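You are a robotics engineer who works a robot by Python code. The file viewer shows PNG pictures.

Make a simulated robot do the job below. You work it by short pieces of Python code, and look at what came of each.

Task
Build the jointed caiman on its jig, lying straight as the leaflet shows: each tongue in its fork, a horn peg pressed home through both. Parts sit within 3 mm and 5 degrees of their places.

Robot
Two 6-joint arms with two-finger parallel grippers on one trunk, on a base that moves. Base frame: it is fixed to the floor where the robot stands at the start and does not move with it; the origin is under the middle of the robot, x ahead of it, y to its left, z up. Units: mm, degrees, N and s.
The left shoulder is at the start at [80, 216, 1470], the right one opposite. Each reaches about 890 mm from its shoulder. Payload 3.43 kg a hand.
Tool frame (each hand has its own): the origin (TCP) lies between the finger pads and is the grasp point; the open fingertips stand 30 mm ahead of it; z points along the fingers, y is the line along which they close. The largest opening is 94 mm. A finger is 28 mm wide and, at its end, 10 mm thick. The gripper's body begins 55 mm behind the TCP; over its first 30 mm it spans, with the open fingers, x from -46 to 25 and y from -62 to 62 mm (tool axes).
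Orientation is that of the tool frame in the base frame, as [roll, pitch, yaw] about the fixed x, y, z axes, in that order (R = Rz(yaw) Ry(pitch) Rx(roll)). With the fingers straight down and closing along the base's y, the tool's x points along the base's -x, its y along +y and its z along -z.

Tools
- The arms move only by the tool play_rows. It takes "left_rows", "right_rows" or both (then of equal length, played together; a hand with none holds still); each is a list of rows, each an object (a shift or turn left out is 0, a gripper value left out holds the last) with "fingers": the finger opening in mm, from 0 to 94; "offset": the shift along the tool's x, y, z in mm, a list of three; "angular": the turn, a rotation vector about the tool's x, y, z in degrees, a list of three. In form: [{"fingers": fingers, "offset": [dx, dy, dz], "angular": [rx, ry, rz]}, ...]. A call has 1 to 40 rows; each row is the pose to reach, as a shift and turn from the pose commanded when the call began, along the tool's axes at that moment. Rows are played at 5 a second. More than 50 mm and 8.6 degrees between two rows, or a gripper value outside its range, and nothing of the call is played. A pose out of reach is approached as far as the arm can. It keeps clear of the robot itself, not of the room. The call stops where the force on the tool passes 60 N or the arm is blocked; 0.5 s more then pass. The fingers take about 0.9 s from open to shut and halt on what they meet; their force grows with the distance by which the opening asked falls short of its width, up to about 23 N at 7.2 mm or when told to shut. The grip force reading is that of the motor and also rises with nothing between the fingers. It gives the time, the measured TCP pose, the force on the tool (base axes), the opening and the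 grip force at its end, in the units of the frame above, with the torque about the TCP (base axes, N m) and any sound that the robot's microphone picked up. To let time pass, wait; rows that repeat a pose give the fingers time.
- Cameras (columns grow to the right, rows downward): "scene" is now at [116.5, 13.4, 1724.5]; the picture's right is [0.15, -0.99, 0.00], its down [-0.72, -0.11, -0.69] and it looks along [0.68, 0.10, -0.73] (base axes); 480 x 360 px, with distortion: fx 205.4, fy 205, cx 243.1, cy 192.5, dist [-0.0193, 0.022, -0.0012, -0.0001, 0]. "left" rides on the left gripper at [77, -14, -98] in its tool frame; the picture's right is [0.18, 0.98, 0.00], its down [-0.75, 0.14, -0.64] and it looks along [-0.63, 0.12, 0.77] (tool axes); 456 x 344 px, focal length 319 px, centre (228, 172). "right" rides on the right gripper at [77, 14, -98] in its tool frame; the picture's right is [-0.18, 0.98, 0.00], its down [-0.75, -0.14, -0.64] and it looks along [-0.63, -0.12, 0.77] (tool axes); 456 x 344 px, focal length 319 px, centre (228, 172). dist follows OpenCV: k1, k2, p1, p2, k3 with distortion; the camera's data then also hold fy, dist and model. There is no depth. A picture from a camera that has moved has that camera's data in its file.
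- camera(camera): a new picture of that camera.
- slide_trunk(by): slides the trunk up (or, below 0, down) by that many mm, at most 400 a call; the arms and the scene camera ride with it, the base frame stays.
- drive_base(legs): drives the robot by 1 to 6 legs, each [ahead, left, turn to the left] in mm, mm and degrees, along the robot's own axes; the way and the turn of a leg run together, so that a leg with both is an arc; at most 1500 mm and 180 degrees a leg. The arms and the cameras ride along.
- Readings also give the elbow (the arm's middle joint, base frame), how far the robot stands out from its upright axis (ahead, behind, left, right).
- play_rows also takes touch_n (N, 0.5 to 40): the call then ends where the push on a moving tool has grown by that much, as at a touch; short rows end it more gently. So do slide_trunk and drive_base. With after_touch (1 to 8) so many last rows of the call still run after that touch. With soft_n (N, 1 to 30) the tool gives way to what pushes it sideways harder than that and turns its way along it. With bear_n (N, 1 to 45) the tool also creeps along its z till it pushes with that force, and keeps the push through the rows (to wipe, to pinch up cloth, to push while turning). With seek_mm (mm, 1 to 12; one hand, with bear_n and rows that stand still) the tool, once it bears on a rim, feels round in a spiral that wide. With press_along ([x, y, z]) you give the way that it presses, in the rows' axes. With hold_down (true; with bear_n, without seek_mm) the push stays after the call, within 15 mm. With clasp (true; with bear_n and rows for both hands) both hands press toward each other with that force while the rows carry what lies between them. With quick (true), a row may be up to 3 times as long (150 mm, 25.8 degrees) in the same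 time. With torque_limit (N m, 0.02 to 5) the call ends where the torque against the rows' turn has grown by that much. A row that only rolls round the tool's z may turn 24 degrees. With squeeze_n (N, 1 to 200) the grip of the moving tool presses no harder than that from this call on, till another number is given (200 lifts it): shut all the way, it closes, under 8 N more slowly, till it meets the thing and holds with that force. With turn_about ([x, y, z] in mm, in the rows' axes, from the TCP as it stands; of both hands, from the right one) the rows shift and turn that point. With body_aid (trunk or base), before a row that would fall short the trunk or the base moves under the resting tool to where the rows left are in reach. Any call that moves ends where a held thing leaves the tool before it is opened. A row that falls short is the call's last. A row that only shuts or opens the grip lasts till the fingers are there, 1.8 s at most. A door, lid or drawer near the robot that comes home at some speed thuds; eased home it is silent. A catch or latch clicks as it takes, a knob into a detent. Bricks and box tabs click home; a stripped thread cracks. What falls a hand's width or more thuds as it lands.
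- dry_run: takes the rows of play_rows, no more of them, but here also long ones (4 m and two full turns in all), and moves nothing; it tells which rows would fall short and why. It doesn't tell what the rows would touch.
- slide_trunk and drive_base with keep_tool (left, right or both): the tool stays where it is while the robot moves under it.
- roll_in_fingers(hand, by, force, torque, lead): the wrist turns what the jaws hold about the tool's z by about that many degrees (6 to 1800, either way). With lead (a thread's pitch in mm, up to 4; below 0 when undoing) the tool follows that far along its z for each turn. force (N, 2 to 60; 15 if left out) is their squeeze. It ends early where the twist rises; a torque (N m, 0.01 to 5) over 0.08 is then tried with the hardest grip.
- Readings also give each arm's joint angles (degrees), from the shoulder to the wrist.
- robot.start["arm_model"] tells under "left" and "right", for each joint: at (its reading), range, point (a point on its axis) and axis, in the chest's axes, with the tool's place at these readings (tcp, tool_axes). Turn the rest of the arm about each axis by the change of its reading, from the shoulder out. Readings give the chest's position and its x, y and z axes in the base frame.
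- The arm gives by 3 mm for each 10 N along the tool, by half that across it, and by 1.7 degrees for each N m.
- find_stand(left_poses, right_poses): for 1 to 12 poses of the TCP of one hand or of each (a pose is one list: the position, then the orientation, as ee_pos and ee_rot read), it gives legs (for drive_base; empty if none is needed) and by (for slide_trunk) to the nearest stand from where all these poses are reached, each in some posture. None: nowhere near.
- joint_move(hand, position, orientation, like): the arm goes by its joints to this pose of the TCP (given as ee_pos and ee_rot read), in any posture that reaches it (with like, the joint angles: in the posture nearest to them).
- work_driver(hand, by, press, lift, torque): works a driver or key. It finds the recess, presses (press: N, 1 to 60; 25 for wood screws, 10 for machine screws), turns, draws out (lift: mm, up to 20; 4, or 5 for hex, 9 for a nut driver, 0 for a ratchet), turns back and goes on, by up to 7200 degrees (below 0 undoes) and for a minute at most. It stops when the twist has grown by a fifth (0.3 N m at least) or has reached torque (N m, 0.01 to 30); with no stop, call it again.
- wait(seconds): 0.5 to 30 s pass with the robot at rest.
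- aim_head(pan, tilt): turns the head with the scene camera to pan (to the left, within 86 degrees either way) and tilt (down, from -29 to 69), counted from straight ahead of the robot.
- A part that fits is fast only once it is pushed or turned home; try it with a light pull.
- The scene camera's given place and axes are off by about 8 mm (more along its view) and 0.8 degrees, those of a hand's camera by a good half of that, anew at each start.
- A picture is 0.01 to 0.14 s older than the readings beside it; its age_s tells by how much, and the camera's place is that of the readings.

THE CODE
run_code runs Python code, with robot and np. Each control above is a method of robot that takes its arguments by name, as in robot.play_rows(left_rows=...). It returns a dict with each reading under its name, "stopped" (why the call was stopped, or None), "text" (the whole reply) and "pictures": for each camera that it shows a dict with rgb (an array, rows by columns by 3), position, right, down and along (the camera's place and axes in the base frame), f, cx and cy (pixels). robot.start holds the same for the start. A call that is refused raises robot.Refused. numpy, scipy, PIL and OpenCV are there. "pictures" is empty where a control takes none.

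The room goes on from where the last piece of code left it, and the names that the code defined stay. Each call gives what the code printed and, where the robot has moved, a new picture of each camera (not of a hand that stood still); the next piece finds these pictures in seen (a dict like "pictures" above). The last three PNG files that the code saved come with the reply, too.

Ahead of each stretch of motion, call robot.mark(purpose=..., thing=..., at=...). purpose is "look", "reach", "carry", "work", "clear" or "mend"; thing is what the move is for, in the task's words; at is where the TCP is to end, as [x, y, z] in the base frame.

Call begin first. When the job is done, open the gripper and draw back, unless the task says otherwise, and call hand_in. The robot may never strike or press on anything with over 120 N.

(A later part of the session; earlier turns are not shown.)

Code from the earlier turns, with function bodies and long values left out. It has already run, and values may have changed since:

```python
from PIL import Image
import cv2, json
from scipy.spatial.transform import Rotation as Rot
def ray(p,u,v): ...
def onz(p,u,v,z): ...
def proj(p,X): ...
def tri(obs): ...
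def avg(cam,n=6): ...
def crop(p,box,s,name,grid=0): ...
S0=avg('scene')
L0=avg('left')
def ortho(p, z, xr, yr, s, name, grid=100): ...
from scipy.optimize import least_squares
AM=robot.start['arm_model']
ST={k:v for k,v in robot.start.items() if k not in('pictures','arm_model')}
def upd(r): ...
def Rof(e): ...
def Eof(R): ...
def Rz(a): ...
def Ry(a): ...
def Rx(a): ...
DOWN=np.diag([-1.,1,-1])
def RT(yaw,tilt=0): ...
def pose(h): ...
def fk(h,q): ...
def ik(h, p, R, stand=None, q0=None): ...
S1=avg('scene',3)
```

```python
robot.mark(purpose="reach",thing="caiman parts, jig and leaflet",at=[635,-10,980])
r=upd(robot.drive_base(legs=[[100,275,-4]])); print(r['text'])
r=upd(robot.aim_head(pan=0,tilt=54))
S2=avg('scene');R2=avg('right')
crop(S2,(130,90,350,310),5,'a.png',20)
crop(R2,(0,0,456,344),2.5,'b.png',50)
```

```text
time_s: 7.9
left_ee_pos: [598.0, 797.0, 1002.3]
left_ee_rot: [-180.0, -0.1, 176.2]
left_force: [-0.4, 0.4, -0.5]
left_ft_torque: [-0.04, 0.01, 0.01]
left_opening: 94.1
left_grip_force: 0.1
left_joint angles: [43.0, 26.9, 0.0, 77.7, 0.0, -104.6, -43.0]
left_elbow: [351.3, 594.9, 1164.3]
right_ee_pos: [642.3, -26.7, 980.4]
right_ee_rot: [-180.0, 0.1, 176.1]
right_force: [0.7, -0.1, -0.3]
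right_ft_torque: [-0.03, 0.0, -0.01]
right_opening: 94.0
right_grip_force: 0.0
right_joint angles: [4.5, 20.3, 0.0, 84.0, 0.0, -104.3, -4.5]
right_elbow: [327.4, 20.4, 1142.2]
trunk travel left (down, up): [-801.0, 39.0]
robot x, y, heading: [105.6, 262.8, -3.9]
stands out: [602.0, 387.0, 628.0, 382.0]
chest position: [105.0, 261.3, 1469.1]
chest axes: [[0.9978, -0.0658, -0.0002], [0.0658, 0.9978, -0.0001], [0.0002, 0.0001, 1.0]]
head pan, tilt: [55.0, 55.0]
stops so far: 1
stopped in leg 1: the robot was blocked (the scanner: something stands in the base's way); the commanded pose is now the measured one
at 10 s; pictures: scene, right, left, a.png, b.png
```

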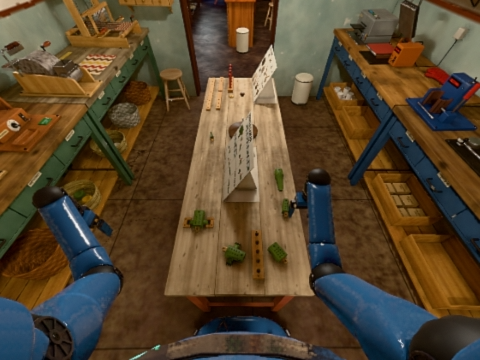

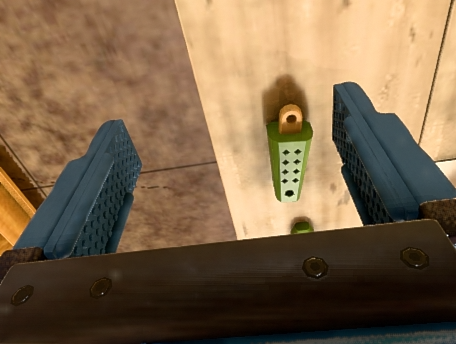

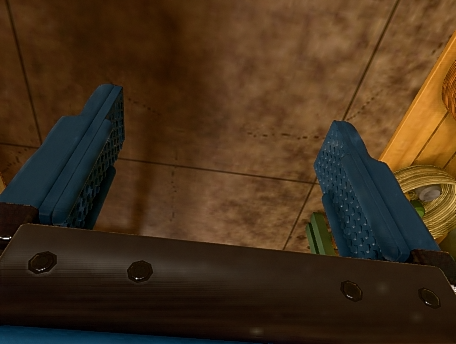

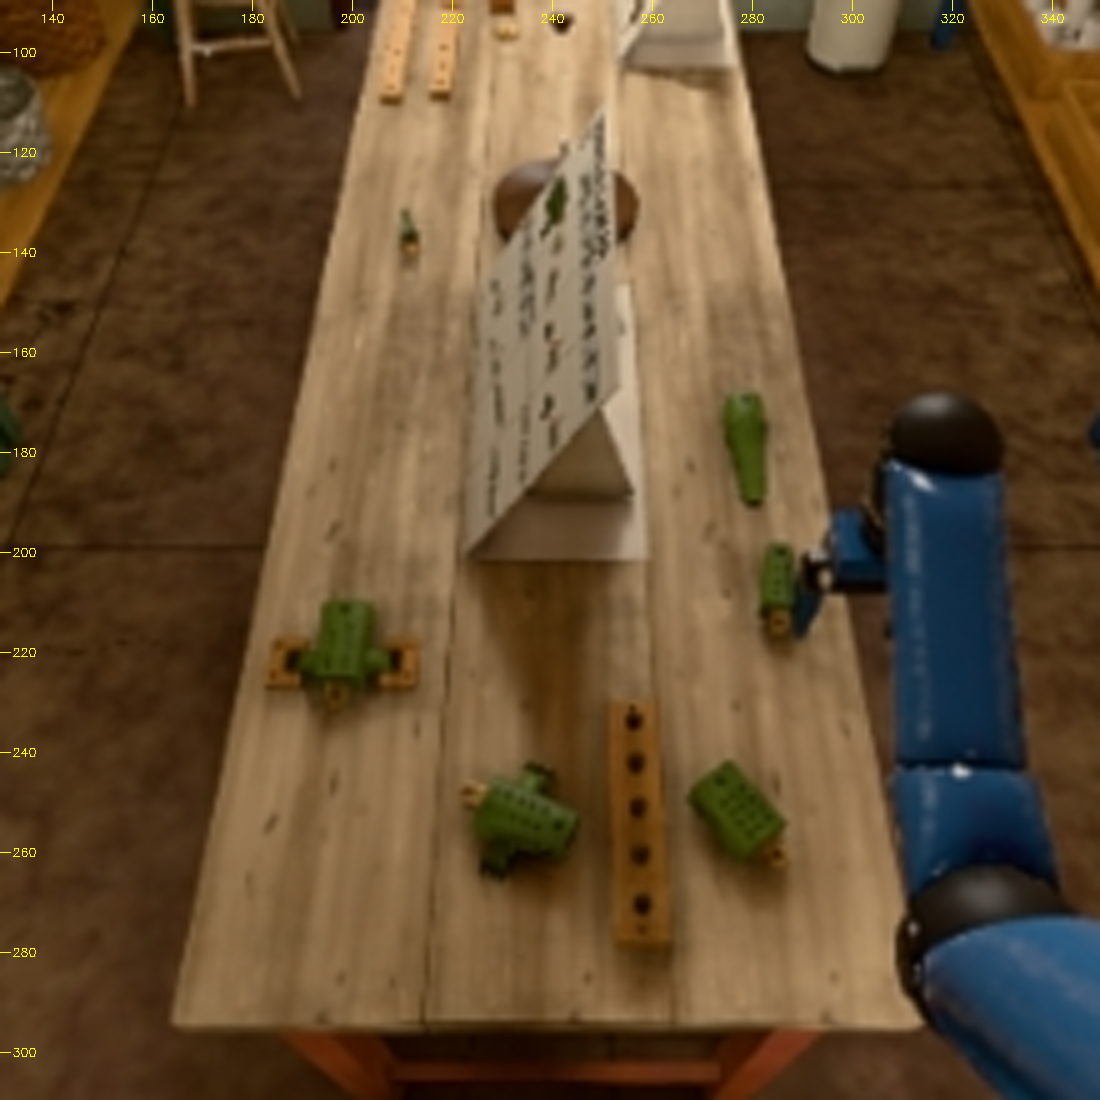

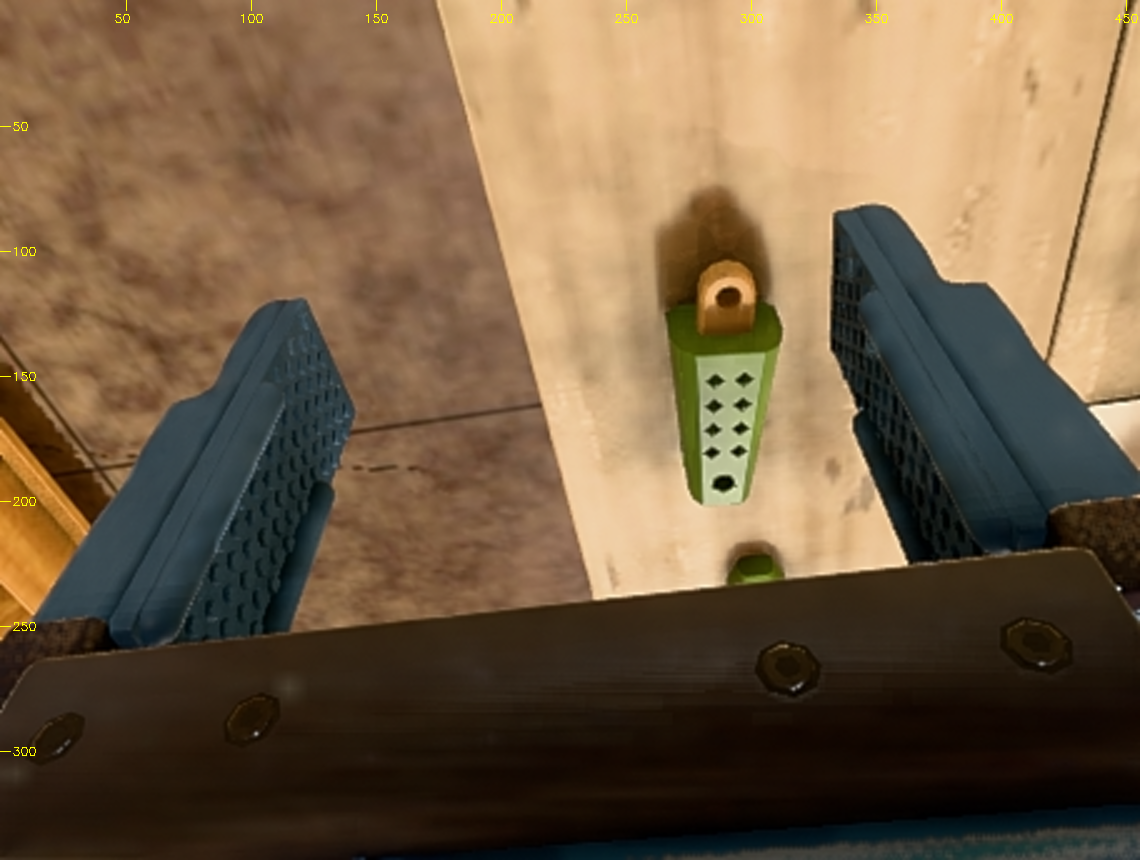

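```python
from scipy.spatial.transform import Slerp
from scipy.interpolate import PchipInterpolator
def path(h,wps,step=38,ang=7.0,nmin=2,ease=True):
    p0,R0=pose(h); f0=ST[h+'_opening']
    Ps=[p0]+[np.array(w[0],float) for w in wps]; Rs=[R0]+[w[1] for w in wps]
    d=[max(np.linalg.norm(Ps[i+1]-Ps[i])/step,np.degrees(Rot.from_matrix(Rs[i].T@Rs[i+1]).magnitude())/ang,1e-3) for i in range(len(wps))]
    T=np.r_[0,np.cumsum(d)]
    sp=PchipInterpolator(T,np.array(Ps)) if len(wps)>1 else (lambda t: Ps[0]+(Ps[1]-Ps[0])*t/T[-1])
    sl=Slerp(T,Rot.from_matrix(Rs))
    n=max(nmin,int(np.ceil(T[-1]))+(1 if ease else 0))
    while True:
        w=np.ones(n)
        if ease and n>2: w[0]=w[-1]=.5
        ts=np.minimum(np.cumsum(w)/w.sum()*T[-1],T[-1])
        out=[(np.array(sp(t)),sl(t).as_matrix()) for t in ts]
        a=[(p0,R0)]+out
        if all(np.linalg.norm(a[i+1][0]-a[i][0])<48 and np.degrees(Rot.from_matrix(a[i][1].T@a[i+1][1]).magnitude())<8.3 for i in range(n)): return out
        n+=1
def rows_of(h,poses,fingers=None):
    p0,R0=pose(h); rows=[]
    for i,(p,R) in enumerate(poses):
        r={'offset':[float(x) for x in R0.T@(p-p0)],'angular':[float(x) for x in Rot.from_matrix(R0.T@R).as_rotvec(degrees=True)]}
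        if fingers is not None: r['fingers']=float(fingers)
        rows.append(r)
    return rows
def brief(h,r):
    print(h,'t',r.get('time_s'),'pos',r[h+'_ee_pos'],'rot',r[h+'_ee_rot'],'F',r[h+'_force'],'T',r[h+'_ft_torque'],'open',r[h+'_opening'],'grip',r[h+'_grip_force'],'stopped:',r['stopped'])
    known=('time_s','left_','right_','trunk travel','robot x','stands out','chest ','head pan','at ','stops so far')
    for l in r['text'].split('\n'):
        if not l.startswith(known) or 'mean' in l: print('   |',l)
def go(h,wps,fingers=None,dry=False,step=38,ang=7.0,nmin=2,**kw):
    rows=rows_of(h,path(h,wps,step,ang,nmin),fingers)
    if dry:
        r=robot.dry_run(**{h+'_rows':rows}); print(len(rows),r['text']); return r
    r=upd(robot.play_rows(**{h+'_rows':rows},**kw)); brief(h,r); return r
CAMT={'left':np.array([77,-14,-98.]),'right':np.array([77,14,-98.])}
def fakecam(h,p,R):
    s=1 if h=='left' else -1
    return dict(position=p+R@CAMT[h],right=R@np.array([.18*s,.98,0]),down=R@np.array([-.75,.14*s,-.64]),along=R@np.array([-.63,.12*s,.77]),f=319.1,cx=228,cy=172)
print(tri([(S0,249.5,130.5),(S2,250.5,111)]),tri([(S0,208,207),(S2,223,200)]),tri([(S0,188.5+6,220.5),(S2,213,217.5)]))
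print(tri([(S0,260.8,229.2),(S2,285,214),(R2,290.7,118)]))
print('base front',onz(S2,240,317,0),onz(S2,240,317,300))
LF=np.array([[810,318,822],[1220,290,822],[1210,160,1060],[800,188,1060]])
for cam,yaw,tilt in [((830,590,1130),-73,36),((850,560,1130),-73,36),((800,560,1130),-68,38)]:
    R=RT(yaw,tilt);p=np.array(cam)-R@CAMT['left']
    print(p,ik('left',p,R),proj(fakecam('left',p,R),LF).tolist())
```

```text
(array([1215.9,  146.1, 1082.1]), [array([-0.3,  1. ]), array([ 0.2, -1.2])]) (array([809.2, 318.9, 831.1]), [array([ 0.1, -0.2]), array([-0.1,  0.3])]) (array([717.5, 370.4, 817.1]), [array([ 0.1, -0.2]), array([-0.1,  0.3])])
(array([717.6,  10.7, 820.8]), [array([ 0.5, -0.7]), array([-0.1, -0.9]), array([ 0.5, -9.4])])
base front [349.3 267.7   0. ] [325.6 265.4 300. ]
[ 878.4  479.4 1096. ] (array([ 14.6,  66.5,   0. ,  12.5,  36.7, -77. , -91.5]), 2.3, array([ 540.8,  537.1, 1359.1])) [[124.13083325483477, -85.24619292877622], [390.6455366010266, 67.60172981998164], [323.5111596780101, 222.35628089752072], [59.81798755727084, 171.15879583894488]]
[ 898.4  449.4 1096. ] (array([ 11.7,  66.7,   0. ,  12.5,  36.6, -73.4, -88.9]), 12.5, array([ 544.1,  519.3, 1360.3])) [[105.25015020531319, -128.23593758072536], [399.2222616260618, 53.35141118170169], [326.73773532707463, 219.8916825200885], [37.10199179859191, 161.8887211792458]]
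[ 858.3  453.  1100.2] (array([ 13. ,  49.4,   0. ,  47.2,  36.9, -87.4, -75.7]), 0.0, array([ 495.3,  519.7, 1261.8])) [[138.82799327304352, -129.89587163364206], [393.9506693835848, 58.58132548615019], [319.95904431523275, 211.27131161425768], [57.86041550955994, 153.6277374035721]]
at 10 s; pictures: none, as the robot has not moved
```

```python
LF=np.array([[810,318,815],[1220,290,815],[1215,146,1075],[805,174,1075]])
best=None
for yaw in range(-90,-60,2):
  for tilt in range(20,40,2):
    R=RT(yaw,tilt);p=np.array((820,660,1190))-R@CAMT['left']
    uv=proj(fakecam('left',p,R),LF); c=np.abs(uv.mean(0)-[222,105]).sum()
    if best is None or c<best[0]: best=(c,yaw,tilt,p,R,uv)
print(best[1:4],best[5],ik('left',best[3],best[4]))
p,R=best[3],best[4]
robot.mark(purpose="look",thing="leaflet",at=p.tolist())
go('left',[(p,R)])
L1=avg('left')
im=cv2.resize(L1['rgb'][::-1,::-1].copy(),None,fx=3,fy=3,interpolation=cv2.INTER_CUBIC);Image.fromarray(im).save('a.png')
```

```text
(-74, 32, array([ 865.8,  551.2, 1147.7])) [[138.8 -36.2]
 [358.   77.9]
 [304.7 224.5]
 [ 84.2 178. ]] (array([ 20. ,  64.7,   0. ,  27.3,  32. , -91.7, -89. ]), 0.0, array([ 529.7,  567.5, 1347.7]))
left t 12.4 pos [865.0, 551.4, 1147.2] rot [179.7, 31.9, 105.8] F [0.4, -1.0, 0.4] T [0.01, 0.01, -0.02] open 94.1 grip 0.0 stopped: None
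   | left joints allow a turn about the tool's z of: [80.0, -260.0]
at 12 s; pictures: scene, left, a.png
```

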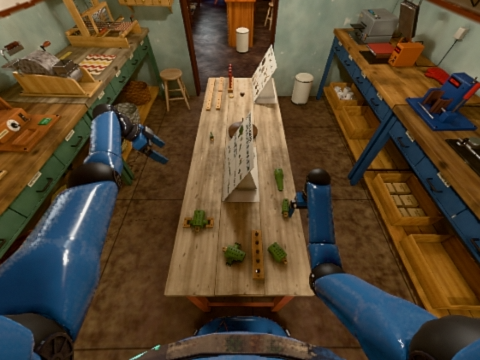

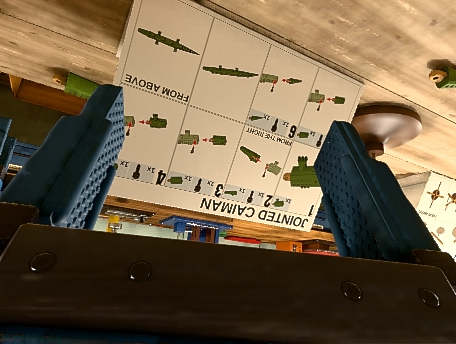

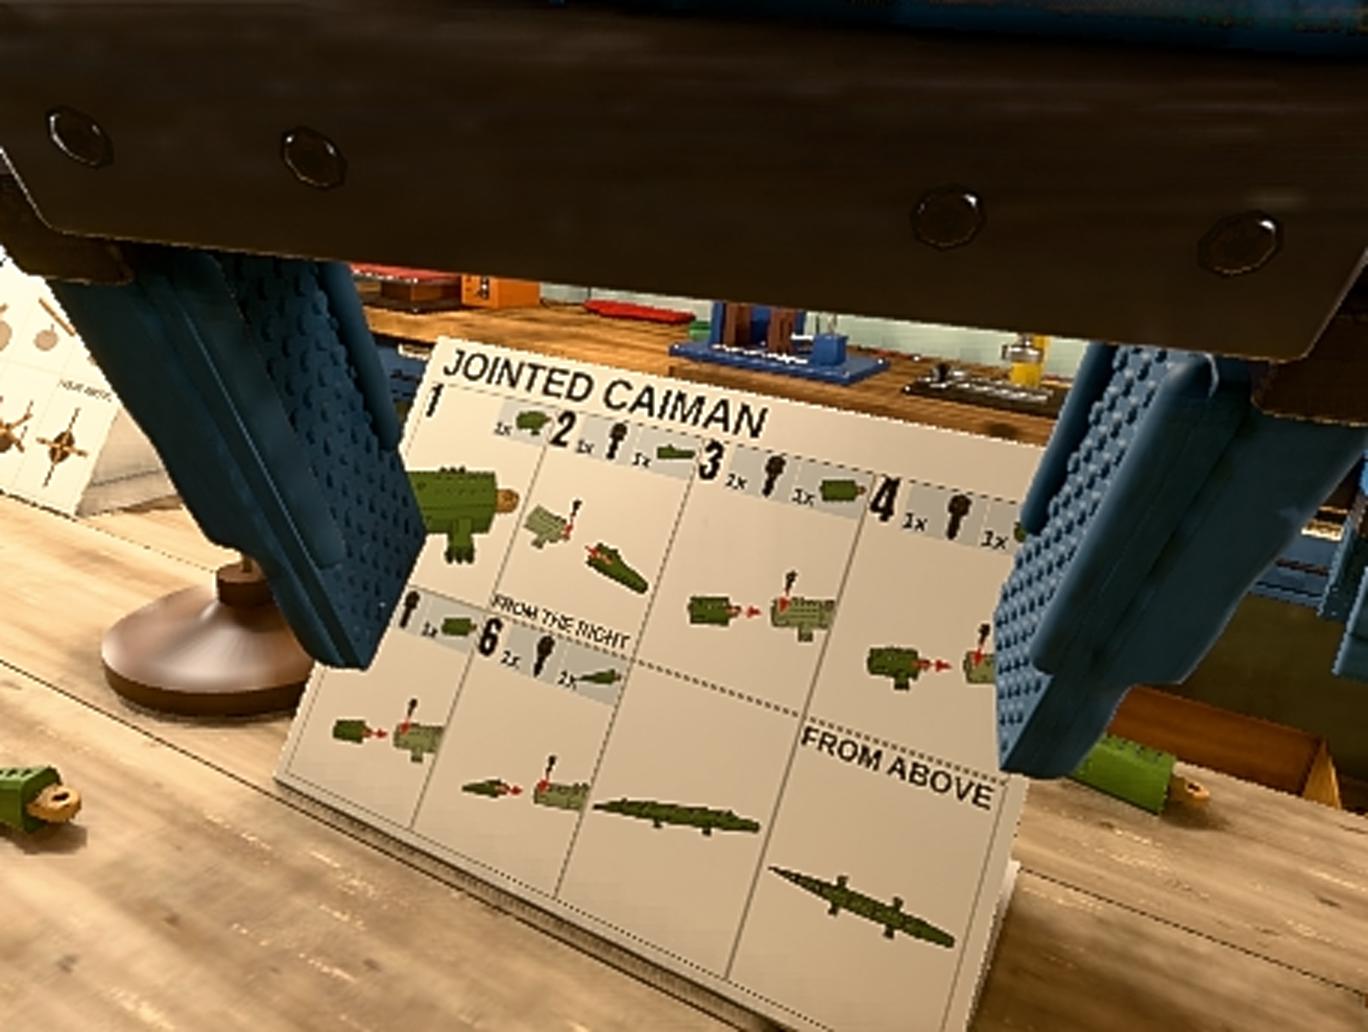

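```python
src=np.array([[455-437/3,343-337/3],[455-1075/3,343-452/3],[455-955/3,343-1100/3],[455-277/3,343-780/3]],np.float32)
H=cv2.getPerspectiveTransform(src,np.array([[0,0],[1640,0],[1640,1160],[0,1160]],np.float32))
Image.fromarray(cv2.warpPerspective(L1['rgb'],H,(1700,1200),flags=cv2.INTER_CUBIC)).save('a.png')
crop(R2,(250,85,335,245),8,'b.png',10)
a=cv2.resize(L1['rgb'][55:105,405:456][::-1,::-1].copy(),None,fx=12,fy=12,interpolation=cv2.INTER_CUBIC)
b=cv2.resize(L1['rgb'][60:110,45:105][::-1,::-1].copy(),None,fx=12,fy=12,interpolation=cv2.INTER_CUBIC)
Image.fromarray(np.hstack([a,b])).save('c.png')
print(tri([(L1,455-1195/3,343-792/3),(R2,290.7,118)]))
```

```text
(array([711.6,   8. , 843.4]), [array([0.6, 0.6]), array([ 0.4, -1.7])])
at 12 s; pictures: a.png, b.png, c.png
```

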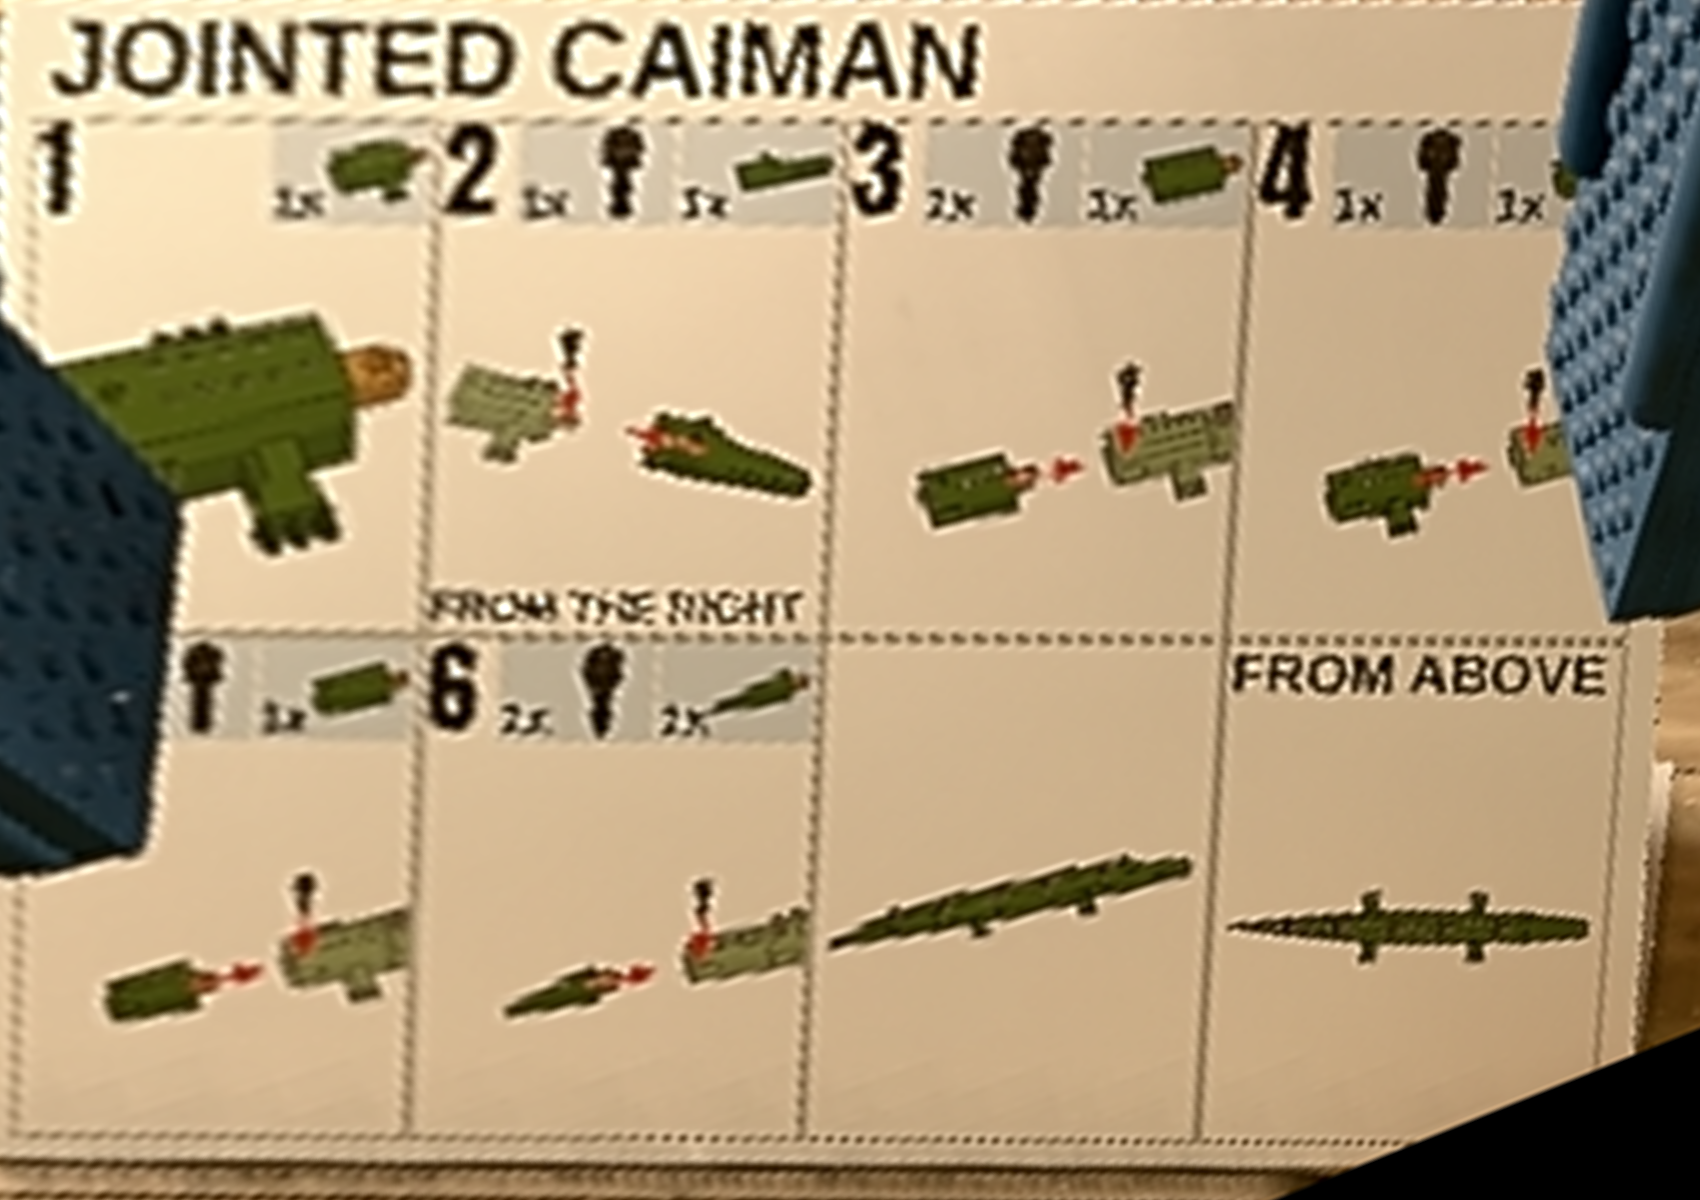

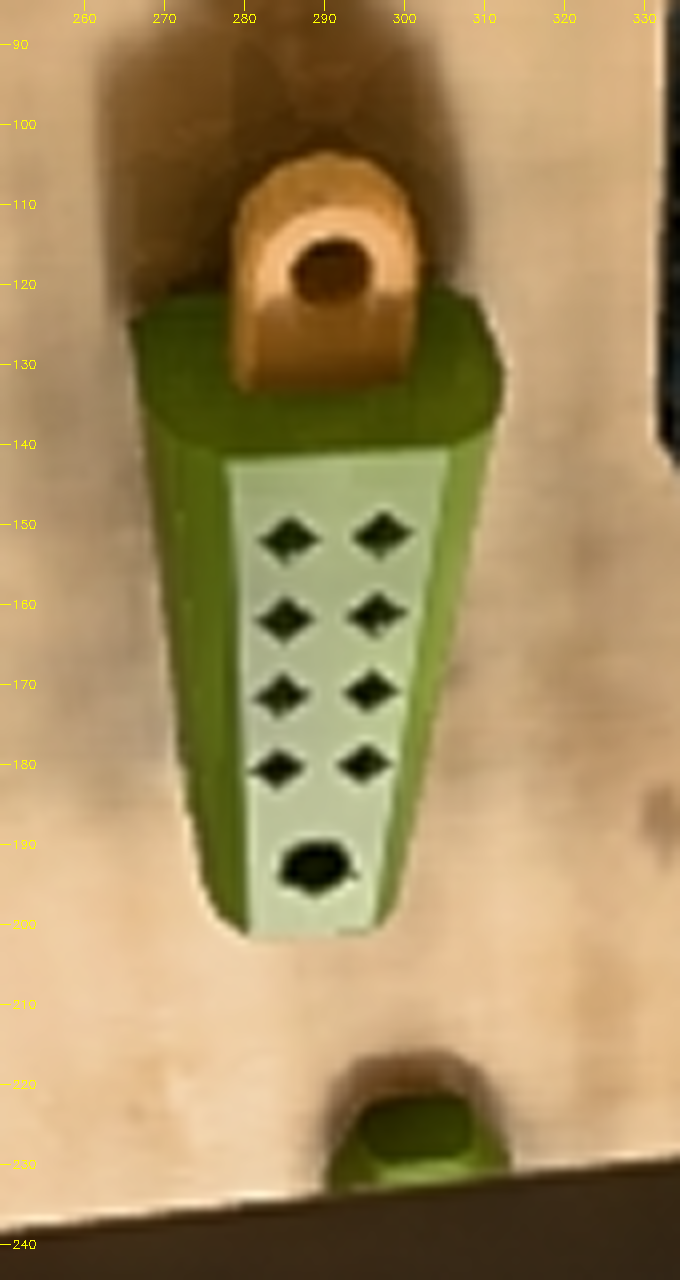

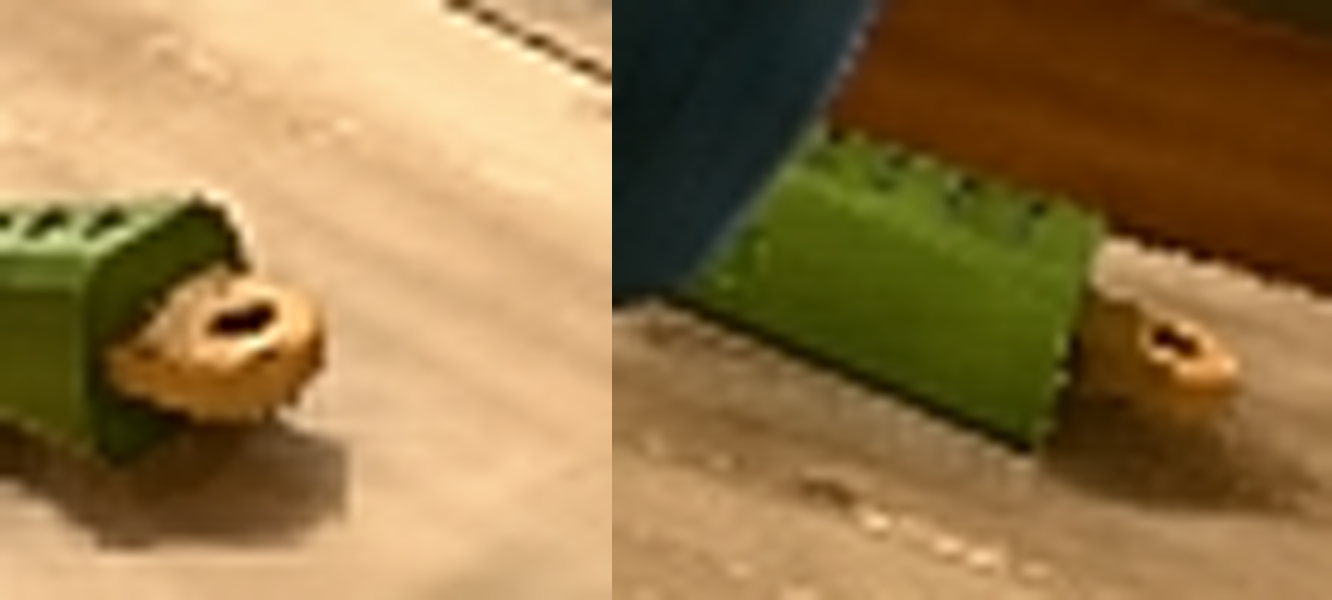

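```python
print(ST['stands out'],ST['robot x, y, heading'])
crop(S2,(265,160,305,225),14,'a.png',5)
crop(S2,(170,290,320,360),7,'b.png',10)
for z in (850,): print(onz(S2,278.5,168.5,z),onz(S2,280.5,190.3,835),onz(S0,267,187,z),onz(S0,264,208,835),onz(R2,301,222,828))
print('tail hole/tongue',onz(S2,285,214,843),onz(S0,260.8,229.2,843),onz(R2,290.7,118,843))
for cz in (1150,1200,1250,1300):
  st=(105.6,262.8,-3.9,cz)
  for x,t in [(930,30),(930,35),(950,35),(950,40)]:
    print(cz,x,t,*ik('right',(x,0,856),RT(0,t),st))
```

```text
[803.0, 387.0, 502.0, 382.0] [105.6, 262.7, -3.9]
[992.6   0.7 850. ] [849.9  12.1 835. ] [997.3   4.1 850. ] [845.1   8.3 835. ] [865.9   2.6 828. ]
tail hole/tongue [700.   17.3 843. ] [698.5  12.7 843. ] [713.5   7.5 843. ]
1150 930 30 [ -0.2  62.8   0.   36.8   2.  -69.6  -3.9] 0.0 [ 508.9   20.5 1017.3]
1150 930 35 [ -0.1  57.6   0.   45.7   2.3 -68.3  -3.9] 0.0 [495.5  20.8 987.3]
1150 950 35 [ -0.3  64.8   0.   30.9   2.4 -60.7  -4.2] 0.0 [ 513.4   20.3 1029.5]
1150 950 40 [ -0.2  59.1   0.   40.7   2.8 -59.8  -4.2] 0.0 [499.7  20.7 995.8]
1200 930 30 [ -0.2  63.6   0.   26.1   2.1 -59.8  -4.2] 0.0 [ 510.8   20.3 1072.3]
1200 930 35 [ -0.1  56.9   0.   38.1   2.5 -60.1  -4.3] 0.0 [ 493.6   21.  1033.4]
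1200 950 35 [ -0.3  69.2   0.   12.5   2.9 -46.5  -4.9] 2.0 [ 521.7   19.8 1106.2]
1200 950 40 [ -0.2  59.7   0.   30.5   3.1 -50.3  -4.8] 0.0 [ 501.3   20.6 1049.3]
1250 930 30 [ -0.2  65.7   0.   12.5   2.4 -47.   -4.8] 7.6 [ 515.2   20.1 1134.7]
1250 930 35 [ -0.1  60.7   0.   21.2   2.9 -47.   -5.1] 0.0 [ 503.9   20.3 1105.2]
1250 950 35 [ -0.3  64.8   0.   12.5   3.  -40.4  -5.2] 14.6 [ 513.5   20.5 1129.6]
1250 950 40 [ -0.2  63.9   0.   12.5   4.  -35.7  -6. ] 6.4 [ 511.4   20.1 1124. ]
1300 930 30 [ -0.3  61.4   0.   12.5   2.6 -40.7  -5. ] 22.6 [ 505.6   20.9 1159. ]
1300 930 35 [ -0.2  60.5   0.   12.5   3.4 -36.2  -5.7] 14.4 [ 503.3   20.5 1153.8]
1300 950 35 [ -0.3  60.6   0.   12.5   3.2 -34.4  -5.5] 30.8 [ 503.7   21.4 1154.7]
1300 950 40 [ -0.2  59.6   0.   12.5   4.3 -29.7  -6.4] 23.8 [ 501.2   21.  1149. ]
at 12 s; pictures: a.png, b.png
```

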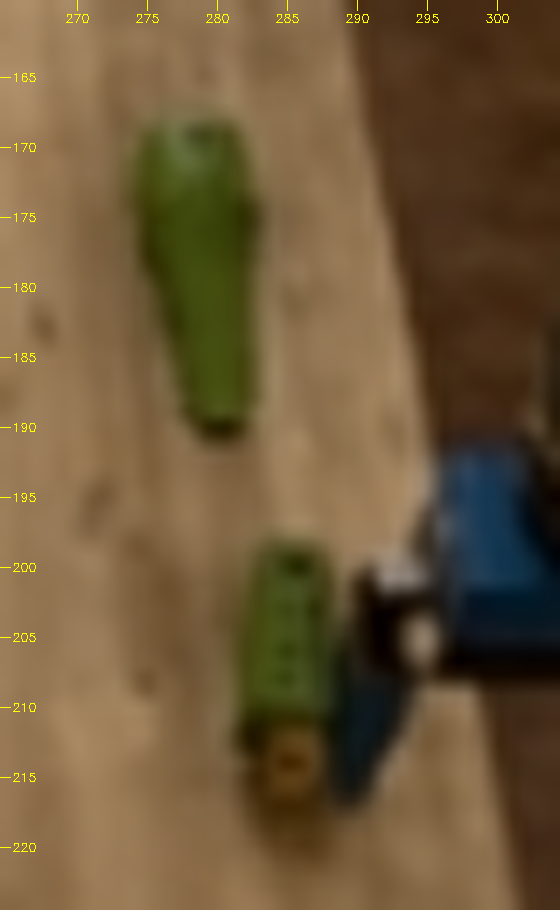

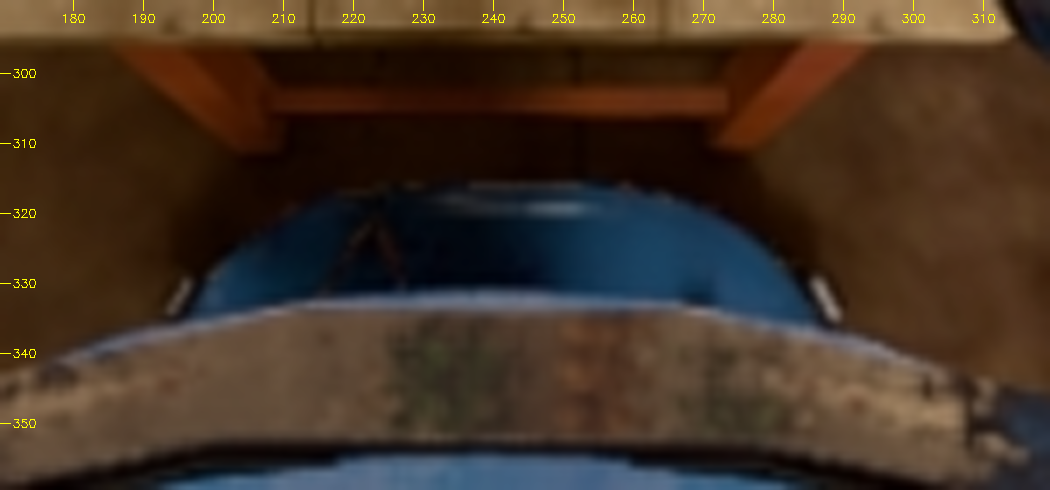

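```python
b=np.array(ST['robot x, y, heading']);Rb=Rz(b[2])
for nm,u,v,z in [('wheelL',194.5,332,80),('wheelR',288,332,80),('base',240,315.5,250),('base',215,317,250),('base',268,318,250),('base',200,327,250),('base',282,327,250),('legL',205,311.5,0),('legL',210,311.5,0),('legR',271,311.5,0),('legR',277,311.5,0),('cornerL',164,295,822),('cornerR',314,295.5,822)]:
    X=onz(S2,u,v,z);print(nm,X,Rb.T@(X-[b[0],b[1],0]))
for st in [(270,-400,-4,1300),(300,-400,-4,1300),(330,-420,-4,1350),(360,-420,-4,1350)]:
    print(st,*ik('left',(972,0,856),RT(0),st,q0=[0,30,0,70,0,-100,0]),*ik('left',(940,0,960),RT(0),st,q0=[0,30,0,70,0,-100,0]))
print(robot.find_stand(left_poses=[[972,0,856,180,0,180]])['text'])
```

```text
wheelL [278.2 571.7  80. ] [151.1 320.   80. ]
wheelR [236.5 -44.1  80. ] [ 151.5 -297.2   80. ]
base [337.5 265.3 250. ] [231.2  18.4 250. ]
base [339.8 418.8 250. ] [223.1 171.7 250. ]
base [312.7  95.2 250. ] [ 218.  -153.1  250. ]
base [294.2 507.7 250. ] [171.5 257.3 250. ]
base [261.1  17.9 250. ] [ 171.8 -233.6  250. ]
legL [400.8 519.9   0. ] [277.  276.6   0. ]
legL [398.4 483.5   0. ] [277.1 240.3   0. ]
legR [368.5  40.5   0. ] [ 277.4 -203.8    0. ]
legR [365.5  -3.1   0. ] [ 277.4 -247.5    0. ]
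cornerL [379.  556.6 822. ] [252.8 311.8 822. ]
cornerR [337.4 -34.1 822. ] [ 251.5 -280.3  822. ]
(270, -400, -4, 1300) [ 21.4  57.9   0.   24.7   0.  -82.6 -17.4] 0.0 [ 676.1  -92.8 1138.8] [  22.3   48.5    0.    62.1    0.  -110.6  -18.3] 0.0 [ 645.4  -97.5 1087.8]
(300, -400, -4, 1300) [ 22.3  46.6   0.   46.9   0.  -93.6 -18.3] 0.0 [ 668.8 -100.  1078.3] [  23.3   43.2    0.    72.1    0.  -115.   -19.3] 2.1 [ 654.2  -99.8 1061.5]
(330, -420, -4, 1350) [ 25.   42.    0.   46.6   0.  -88.6 -21. ] 0.0 [ 676.5 -113.6 1105.7] [  26.2   37.     0.    74.5    0.  -111.5  -22.2] 0.0 [ 653.8 -116.8 1083.2]
(360, -420, -4, 1350) [ 26.1  35.2   0.   58.8   0.  -94.  -22.1] 0.0 [ 676.1 -120.3 1075.6] [  27.5   32.4    0.    82.5   -0.  -115.   -23.5] 0.0 [ 661.5 -120.7 1064.3]
legs: [[525.0, -600.0, 0.0]]
by: 0.0
at 12 s; pictures: scene
```

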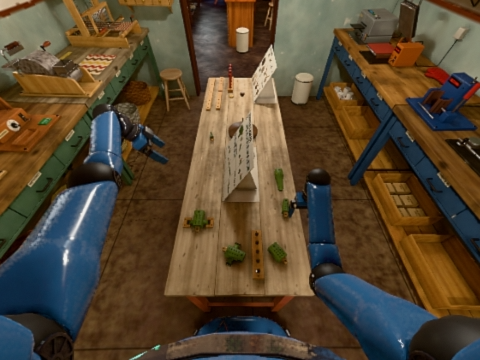

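```python
DB={}
def snap(h,name,n=3):
    rs=[robot.camera(camera=h) for i in range(n)]
    p=dict(rs[-1]['pictures'][h]); p['rgb']=np.mean([r['pictures'][h]['rgb'].astype(float) for r in rs],0).round().astype(np.uint8)
    if h+'_ee_pos' in rs[-1]: upd(rs[-1])
    p['tcp'],p['R']=pose(h); p['hand']=h; p['open']=ST[h+'_opening']; DB[name]=p; return p
for nm,p,h in [('L1',L1,'left'),('R2',R2,'right')]:
    p['tcp'],p['R']=pose(h);p['hand']=h;p['open']=94;DB[nm]=p
L0['tcp']=np.array(robot.start['left_ee_pos']);L0['R']=Rof(robot.start['left_ee_rot']);L0['hand']='left';L0['open']=94;DB['L0']=L0
robot.mark(purpose="clear",thing="leaflet",at=[600,450,980])
go('left',[((672,482,1022),RT(-26,8))])
snap('left','L2')
go('left',[((600,450,980),RT(-4,0))])
snap('left','L3')
crop(DB['L2'],(0,0,456,250),2.5,'a.png',50)
crop(DB['L3'],(110,50,340,240),5,'b.png',20)
for k,p in DB.items(): print(k,p['R'].T@(p['position']-p['tcp']),np.round(p['R'].T@p['along'],4).tolist())
```

```text
left t 14.6 pos [672.3, 481.3, 1022.4] rot [-179.6, 7.9, 154.2] F [0.4, 0.1, 0.6] T [0.02, 0.0, 0.0] open 94.1 grip 0.0 stopped: None
   | left joints allow a turn about the tool's z of: [140.0, -200.0]
left t 15.9 pos [599.0, 450.5, 980.3] rot [-179.9, 0.3, 176.0] F [-0.8, 1.0, 0.0] T [-0.02, -0.04, -0.02] open 94.1 grip 0.0 stopped: None
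   | left joints allow a turn about the tool's z of: [170.0, -170.0]
L1 [ 77.5 -13.9 -96.7] [-0.6305, 0.1201, 0.7669]
R2 [ 76.5  12.2 -98.9] [-0.6295, -0.1169, 0.7682]
L0 [ 75.  -14.4 -98.4] [-0.6308, 0.1168, 0.7671]
L2 [ 77.3 -14.6 -97.7] [-0.631, 0.1179, 0.7668]
L3 [ 78.2 -13.3 -97.5] [-0.6304, 0.1175, 0.7673]
at 16 s; pictures: scene, left, a.png, b.png
```

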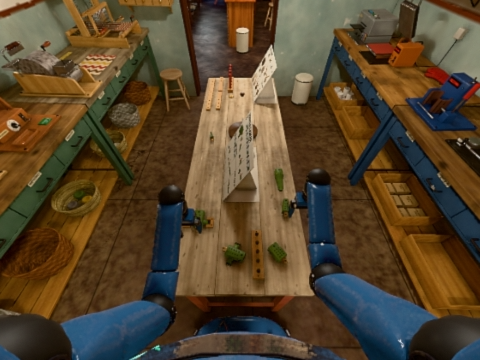

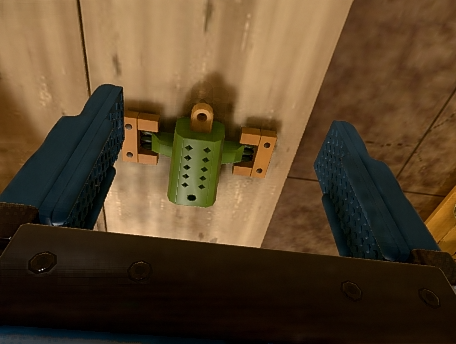

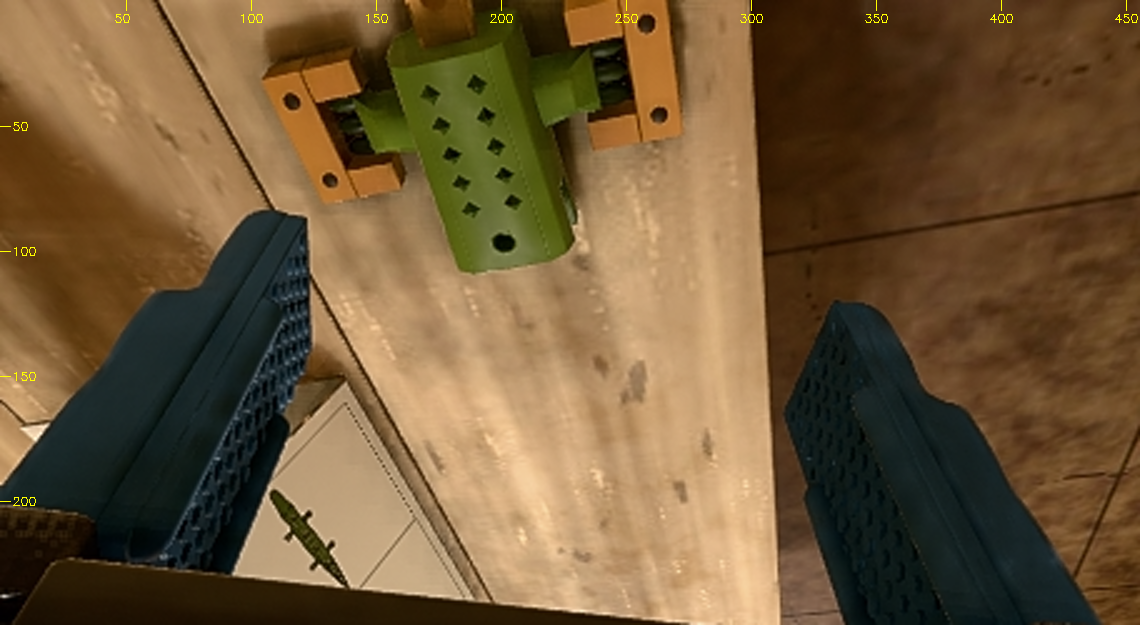

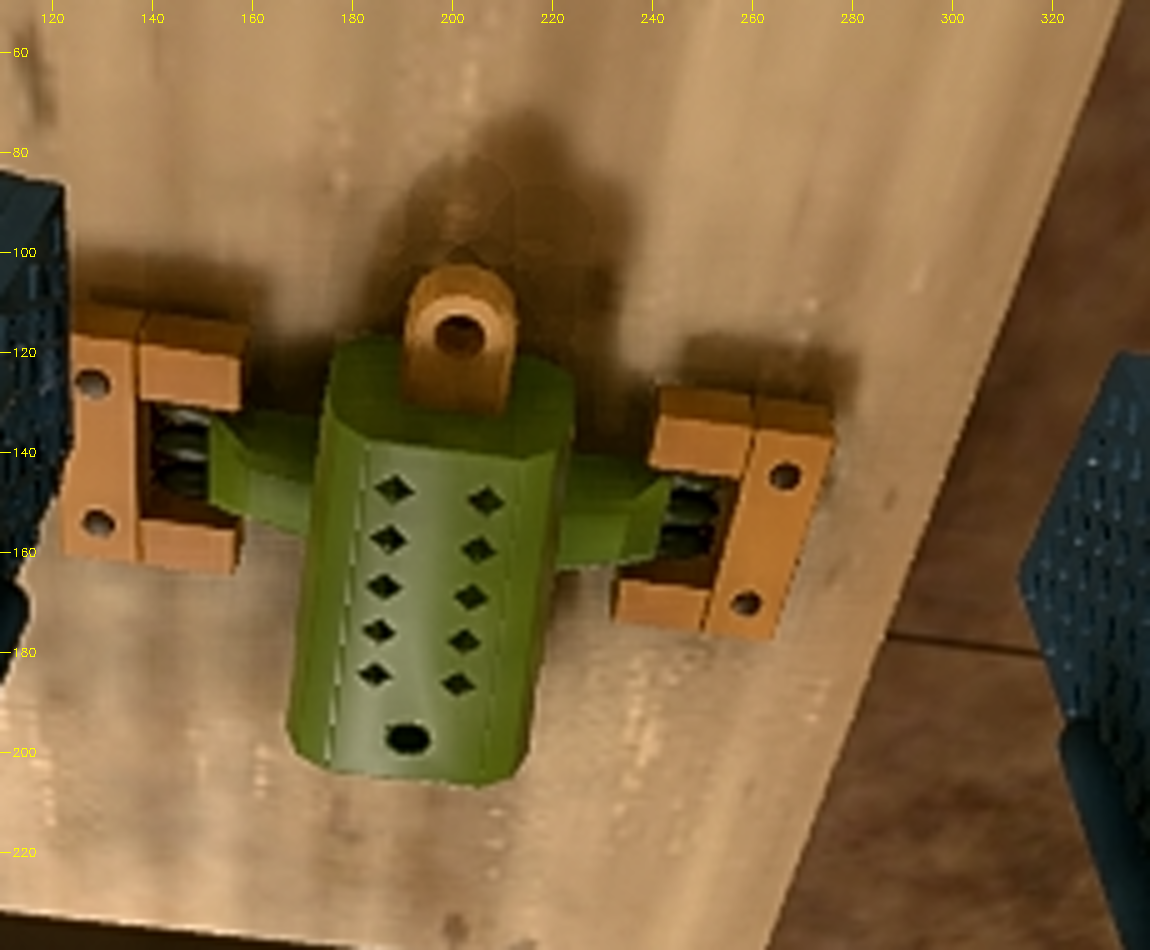

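```python
np.set_printoptions(precision=2,suppress=True)
def camR(p): 
    M=np.stack([p['right'],p['down'],p['along']],1);u,s,v=np.linalg.svd(M);return u@v
def mount(h):
    s=1 if h=='left' else -1
    a=np.radians(10.55)*s; b=np.radians(39.9)
    r=np.array([np.sin(a),np.cos(a),0]); al=np.array([-np.sin(b)*np.cos(a),np.sin(b)*np.sin(a),np.cos(b)])
    return np.array([77,-14.2*s,-98.]),np.stack([r,np.cross(al,r),al],1)
def tcp_from_cam(p):
    t,M=mount(p['hand']);R=camR(p)@M.T;return p['position']-R@t,R
for k,p in DB.items():
    t,R=tcp_from_cam(p);print(k,t,Eof(R),'read',p['tcp'],Eof(p['R']))
def blob(p,u,v,r=5,dark=True,ch=1,frac=.5):
    # sub-pixel centre of a dark spot
    s=8;x0,y0=int(round(u))-r,int(round(v))-r
    g=cv2.resize(p['rgb'][y0:y0+2*r+1,x0:x0+2*r+1,ch].astype(np.float32),None,fx=s,fy=s,interpolation=cv2.INTER_CUBIC)
    if not dark: g=-g
    cx,cy=int((u-x0+.5)*s),int((v-y0+.5)*s)
    lo=np.percentile(g[cy-s:cy+s,cx-s:cx+s],30);hi=np.median(np.r_[g[0],g[-1],g[:,0],g[:,-1]])
    m=(g<lo+frac*(hi-lo)).astype(np.uint8)
    n,lab,st,ce=cv2.connectedComponentsWithStats(m)
    i=lab[cy,cx]
    if i==0: return None
    return np.array([ce[i][0]/s+x0-.5+.5/s,ce[i][1]/s+y0-.5+.5/s]),st[i][2]/s,st[i][3]/s
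OBS={}
def add(view,name,u,v,r=5,**k):
    if r:
        b=blob(DB[view],u,v,r,**k)
        if b is None: print('miss',view,name);return
        if np.hypot(b[0][0]-u,b[0][1]-v)>1.6: print('moved',view,name,b)
        u,v=b[0]
    OBS.setdefault(name,{})[view]=(float(u),float(v))
for n,(a,b) in {'c_hole':((191.2,197.2),(200.8,96.5)),'jA':((127.8,126),(116.2,40)),'jB':((129.3,154),(131.5,71.8)),'jC':((266.5,144.7),(258.2,9)),'jD':((258.8,170.2),(263.2,45.5))}.items():
    add('L3',n,*a,r=6 if n=='c_hole' else 4,ch=0 if n!='c_hole' else 1);add('L2',n,*b,r=6 if n=='c_hole' else 5,ch=0 if n!='c_hole' else 1)
add('L0','jC',140.5,217,r=4,ch=0)
add('L3','c_tongue',201.5,116.7,r=6,ch=0)
dl=[((188.3,147.3),(171.2,37.2)),((187,157.2),(175.5,49.5)),((186,166.7),(179.8,61.2)),((185.2,175.7),(183.8,72.3)),((184.3,184.3),(187.8,83)),((206.5,149.5),(190.2,33.2)),((205,159.5),(193.8,45.7)),((203.5,169),(197.6,58)),((202.3,177.7),(201.2,69.5)),((201,186.2),(204.8,80.3))]
for i,(a,b) in enumerate(dl): add('L3','cd%d'%i,*a,r=5);add('L2','cd%d'%i,*b,r=5)
for n,o in OBS.items():
    if len(o)>1: print(n,*tri([(DB[v],*uv) for v,uv in o.items()]))
print(onz(DB['L3'],*OBS['c_tongue']['L3'],843))
```

```text
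L1 [ 865.66  551.34 1145.87] [179.64  31.9  105.91] read [ 865.   551.4 1147.2] [179.7  31.9 105.8]
R2 [642.68 -28.83 980.9 ] [-179.99   -0.    176.17] read [642.5 -26.9 980.1] [180.    0.1 176.1]
L0 [ 457.2   565.7  1001.39] [-179.97   -0.01  179.96] read [ 455.2  566.  1001. ] [-179.9    0.  -179.9]
L2 [ 671.95  481.05 1022.07] [-179.71    7.92  154.12] read [ 672.3  481.3 1022.4] [-179.6    7.9  154.2]
L3 [597.88 451.5  979.76] [179.97   0.26 175.85] read [599.  450.5 980.3] [-179.9    0.3  176. ]
moved L3 c_tongue (array([201.31, 118.66]), np.float64(13.0), np.float64(10.875))
c_hole [742.78 430.81 855.62] [array([-0.8,  0.7]), array([ 0.6, -0.9])]
jA [682.01 369.91 832.86] [array([-1. ,  0.8]), array([ 0.7, -1.1])]
jB [713.08 368.68 833.87] [array([-0.9,  0.7]), array([ 0.6, -1. ])]
jC [688.78 497.98 832.87] [array([-0.3,  1. ]), array([ 2.1, -0.9]), array([-1.3, -0.7])]
jD [719.29 495.35 833.73] [array([-0.9,  0.7]), array([ 0.8, -1.2])]
cd0 [683.16 426.22 855.41] [array([-0.9,  0.7]), array([ 0.7, -1.1])]
cd1 [693.94 425.65 855.43] [array([-0.9,  0.7]), array([ 0.7, -1.1])]
cd2 [704.4  425.1  855.95] [array([-0.9,  0.7]), array([ 0.6, -1. ])]
cd3 [715.45 424.43 855.68] [array([-0.9,  0.7]), array([ 0.6, -1. ])]
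cd4 [726.16 423.98 855.81] [array([-0.8,  0.7]), array([ 0.6, -0.9])]
cd5 [684.14 441.9  855.22] [array([-1. ,  0.8]), array([ 0.7, -1.2])]
cd6 [694.31 441.4  855.9 ] [array([-0.9,  0.7]), array([ 0.7, -1.1])]
cd7 [705.57 440.83 855.5 ] [array([-0.9,  0.7]), array([ 0.7, -1.1])]
cd8 [716.05 440.23 855.83] [array([-0.9,  0.7]), array([ 0.6, -1. ])]
cd9 [726.86 439.7  855.87] [array([-0.8,  0.7]), array([ 0.6, -1. ])]
[660.29 435.97 843.  ]
at 16 s; pictures: none, as the robot has not moved
```

```python
robot.mark(purpose="reach",thing="caiman head",at=[923,-233,980])
r=upd(robot.drive_base(legs=[[-40,-660,0],[410,0,0]])); print(r['text'])
S3=robot.camera(camera='scene')['pictures']['scene']
snap('left','L4')
crop(S3,(80,130,280,330),5,'a.png',20)
```

```text
time_s: 23.3
left_ee_pos: [544.1, 13.8, 980.4]
left_ee_rot: [179.9, 0.4, 176.1]
left_force: [0.3, 0.2, -1.2]
left_ft_torque: [0.0, 0.03, -0.02]
left_opening: 94.1
left_grip_force: 0.0
left_joint angles: [0.8, 8.2, 0.0, 101.0, 0.0, -108.9, -1.3]
left_elbow: [230.7, 26.6, 1115.0]
right_ee_pos: [589.7, -465.7, 978.6]
right_ee_rot: [-180.0, 0.1, 176.6]
right_force: [0.1, 0.4, 0.5]
right_ft_torque: [0.0, 0.03, 0.03]
right_opening: 94.0
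right_grip_force: 0.0
right_joint angles: [4.5, 20.3, 0.0, 84.0, 0.0, -104.3, -4.5]
right_elbow: [276.3, -418.6, 1146.7]
trunk travel left (down, up): [-801.0, 39.0]
robot x, y, heading: [48.7, -180.2, -3.5]
stands out: [602.0, 377.0, 318.0, 315.0]
chest position: [50.1, -178.5, 1468.6]
chest axes: [[0.9982, -0.0601, -0.0002], [0.0601, 0.9982, 0.0], [0.0002, 0.0, 1.0]]
head pan, tilt: [-0.1, 54.1]
stops so far: 2
stopped in leg 1: the robot was blocked (the scanner: something stands in the base's way); the commanded pose is now the measured one
at 23 s; pictures: scene, right, left, a.png
```

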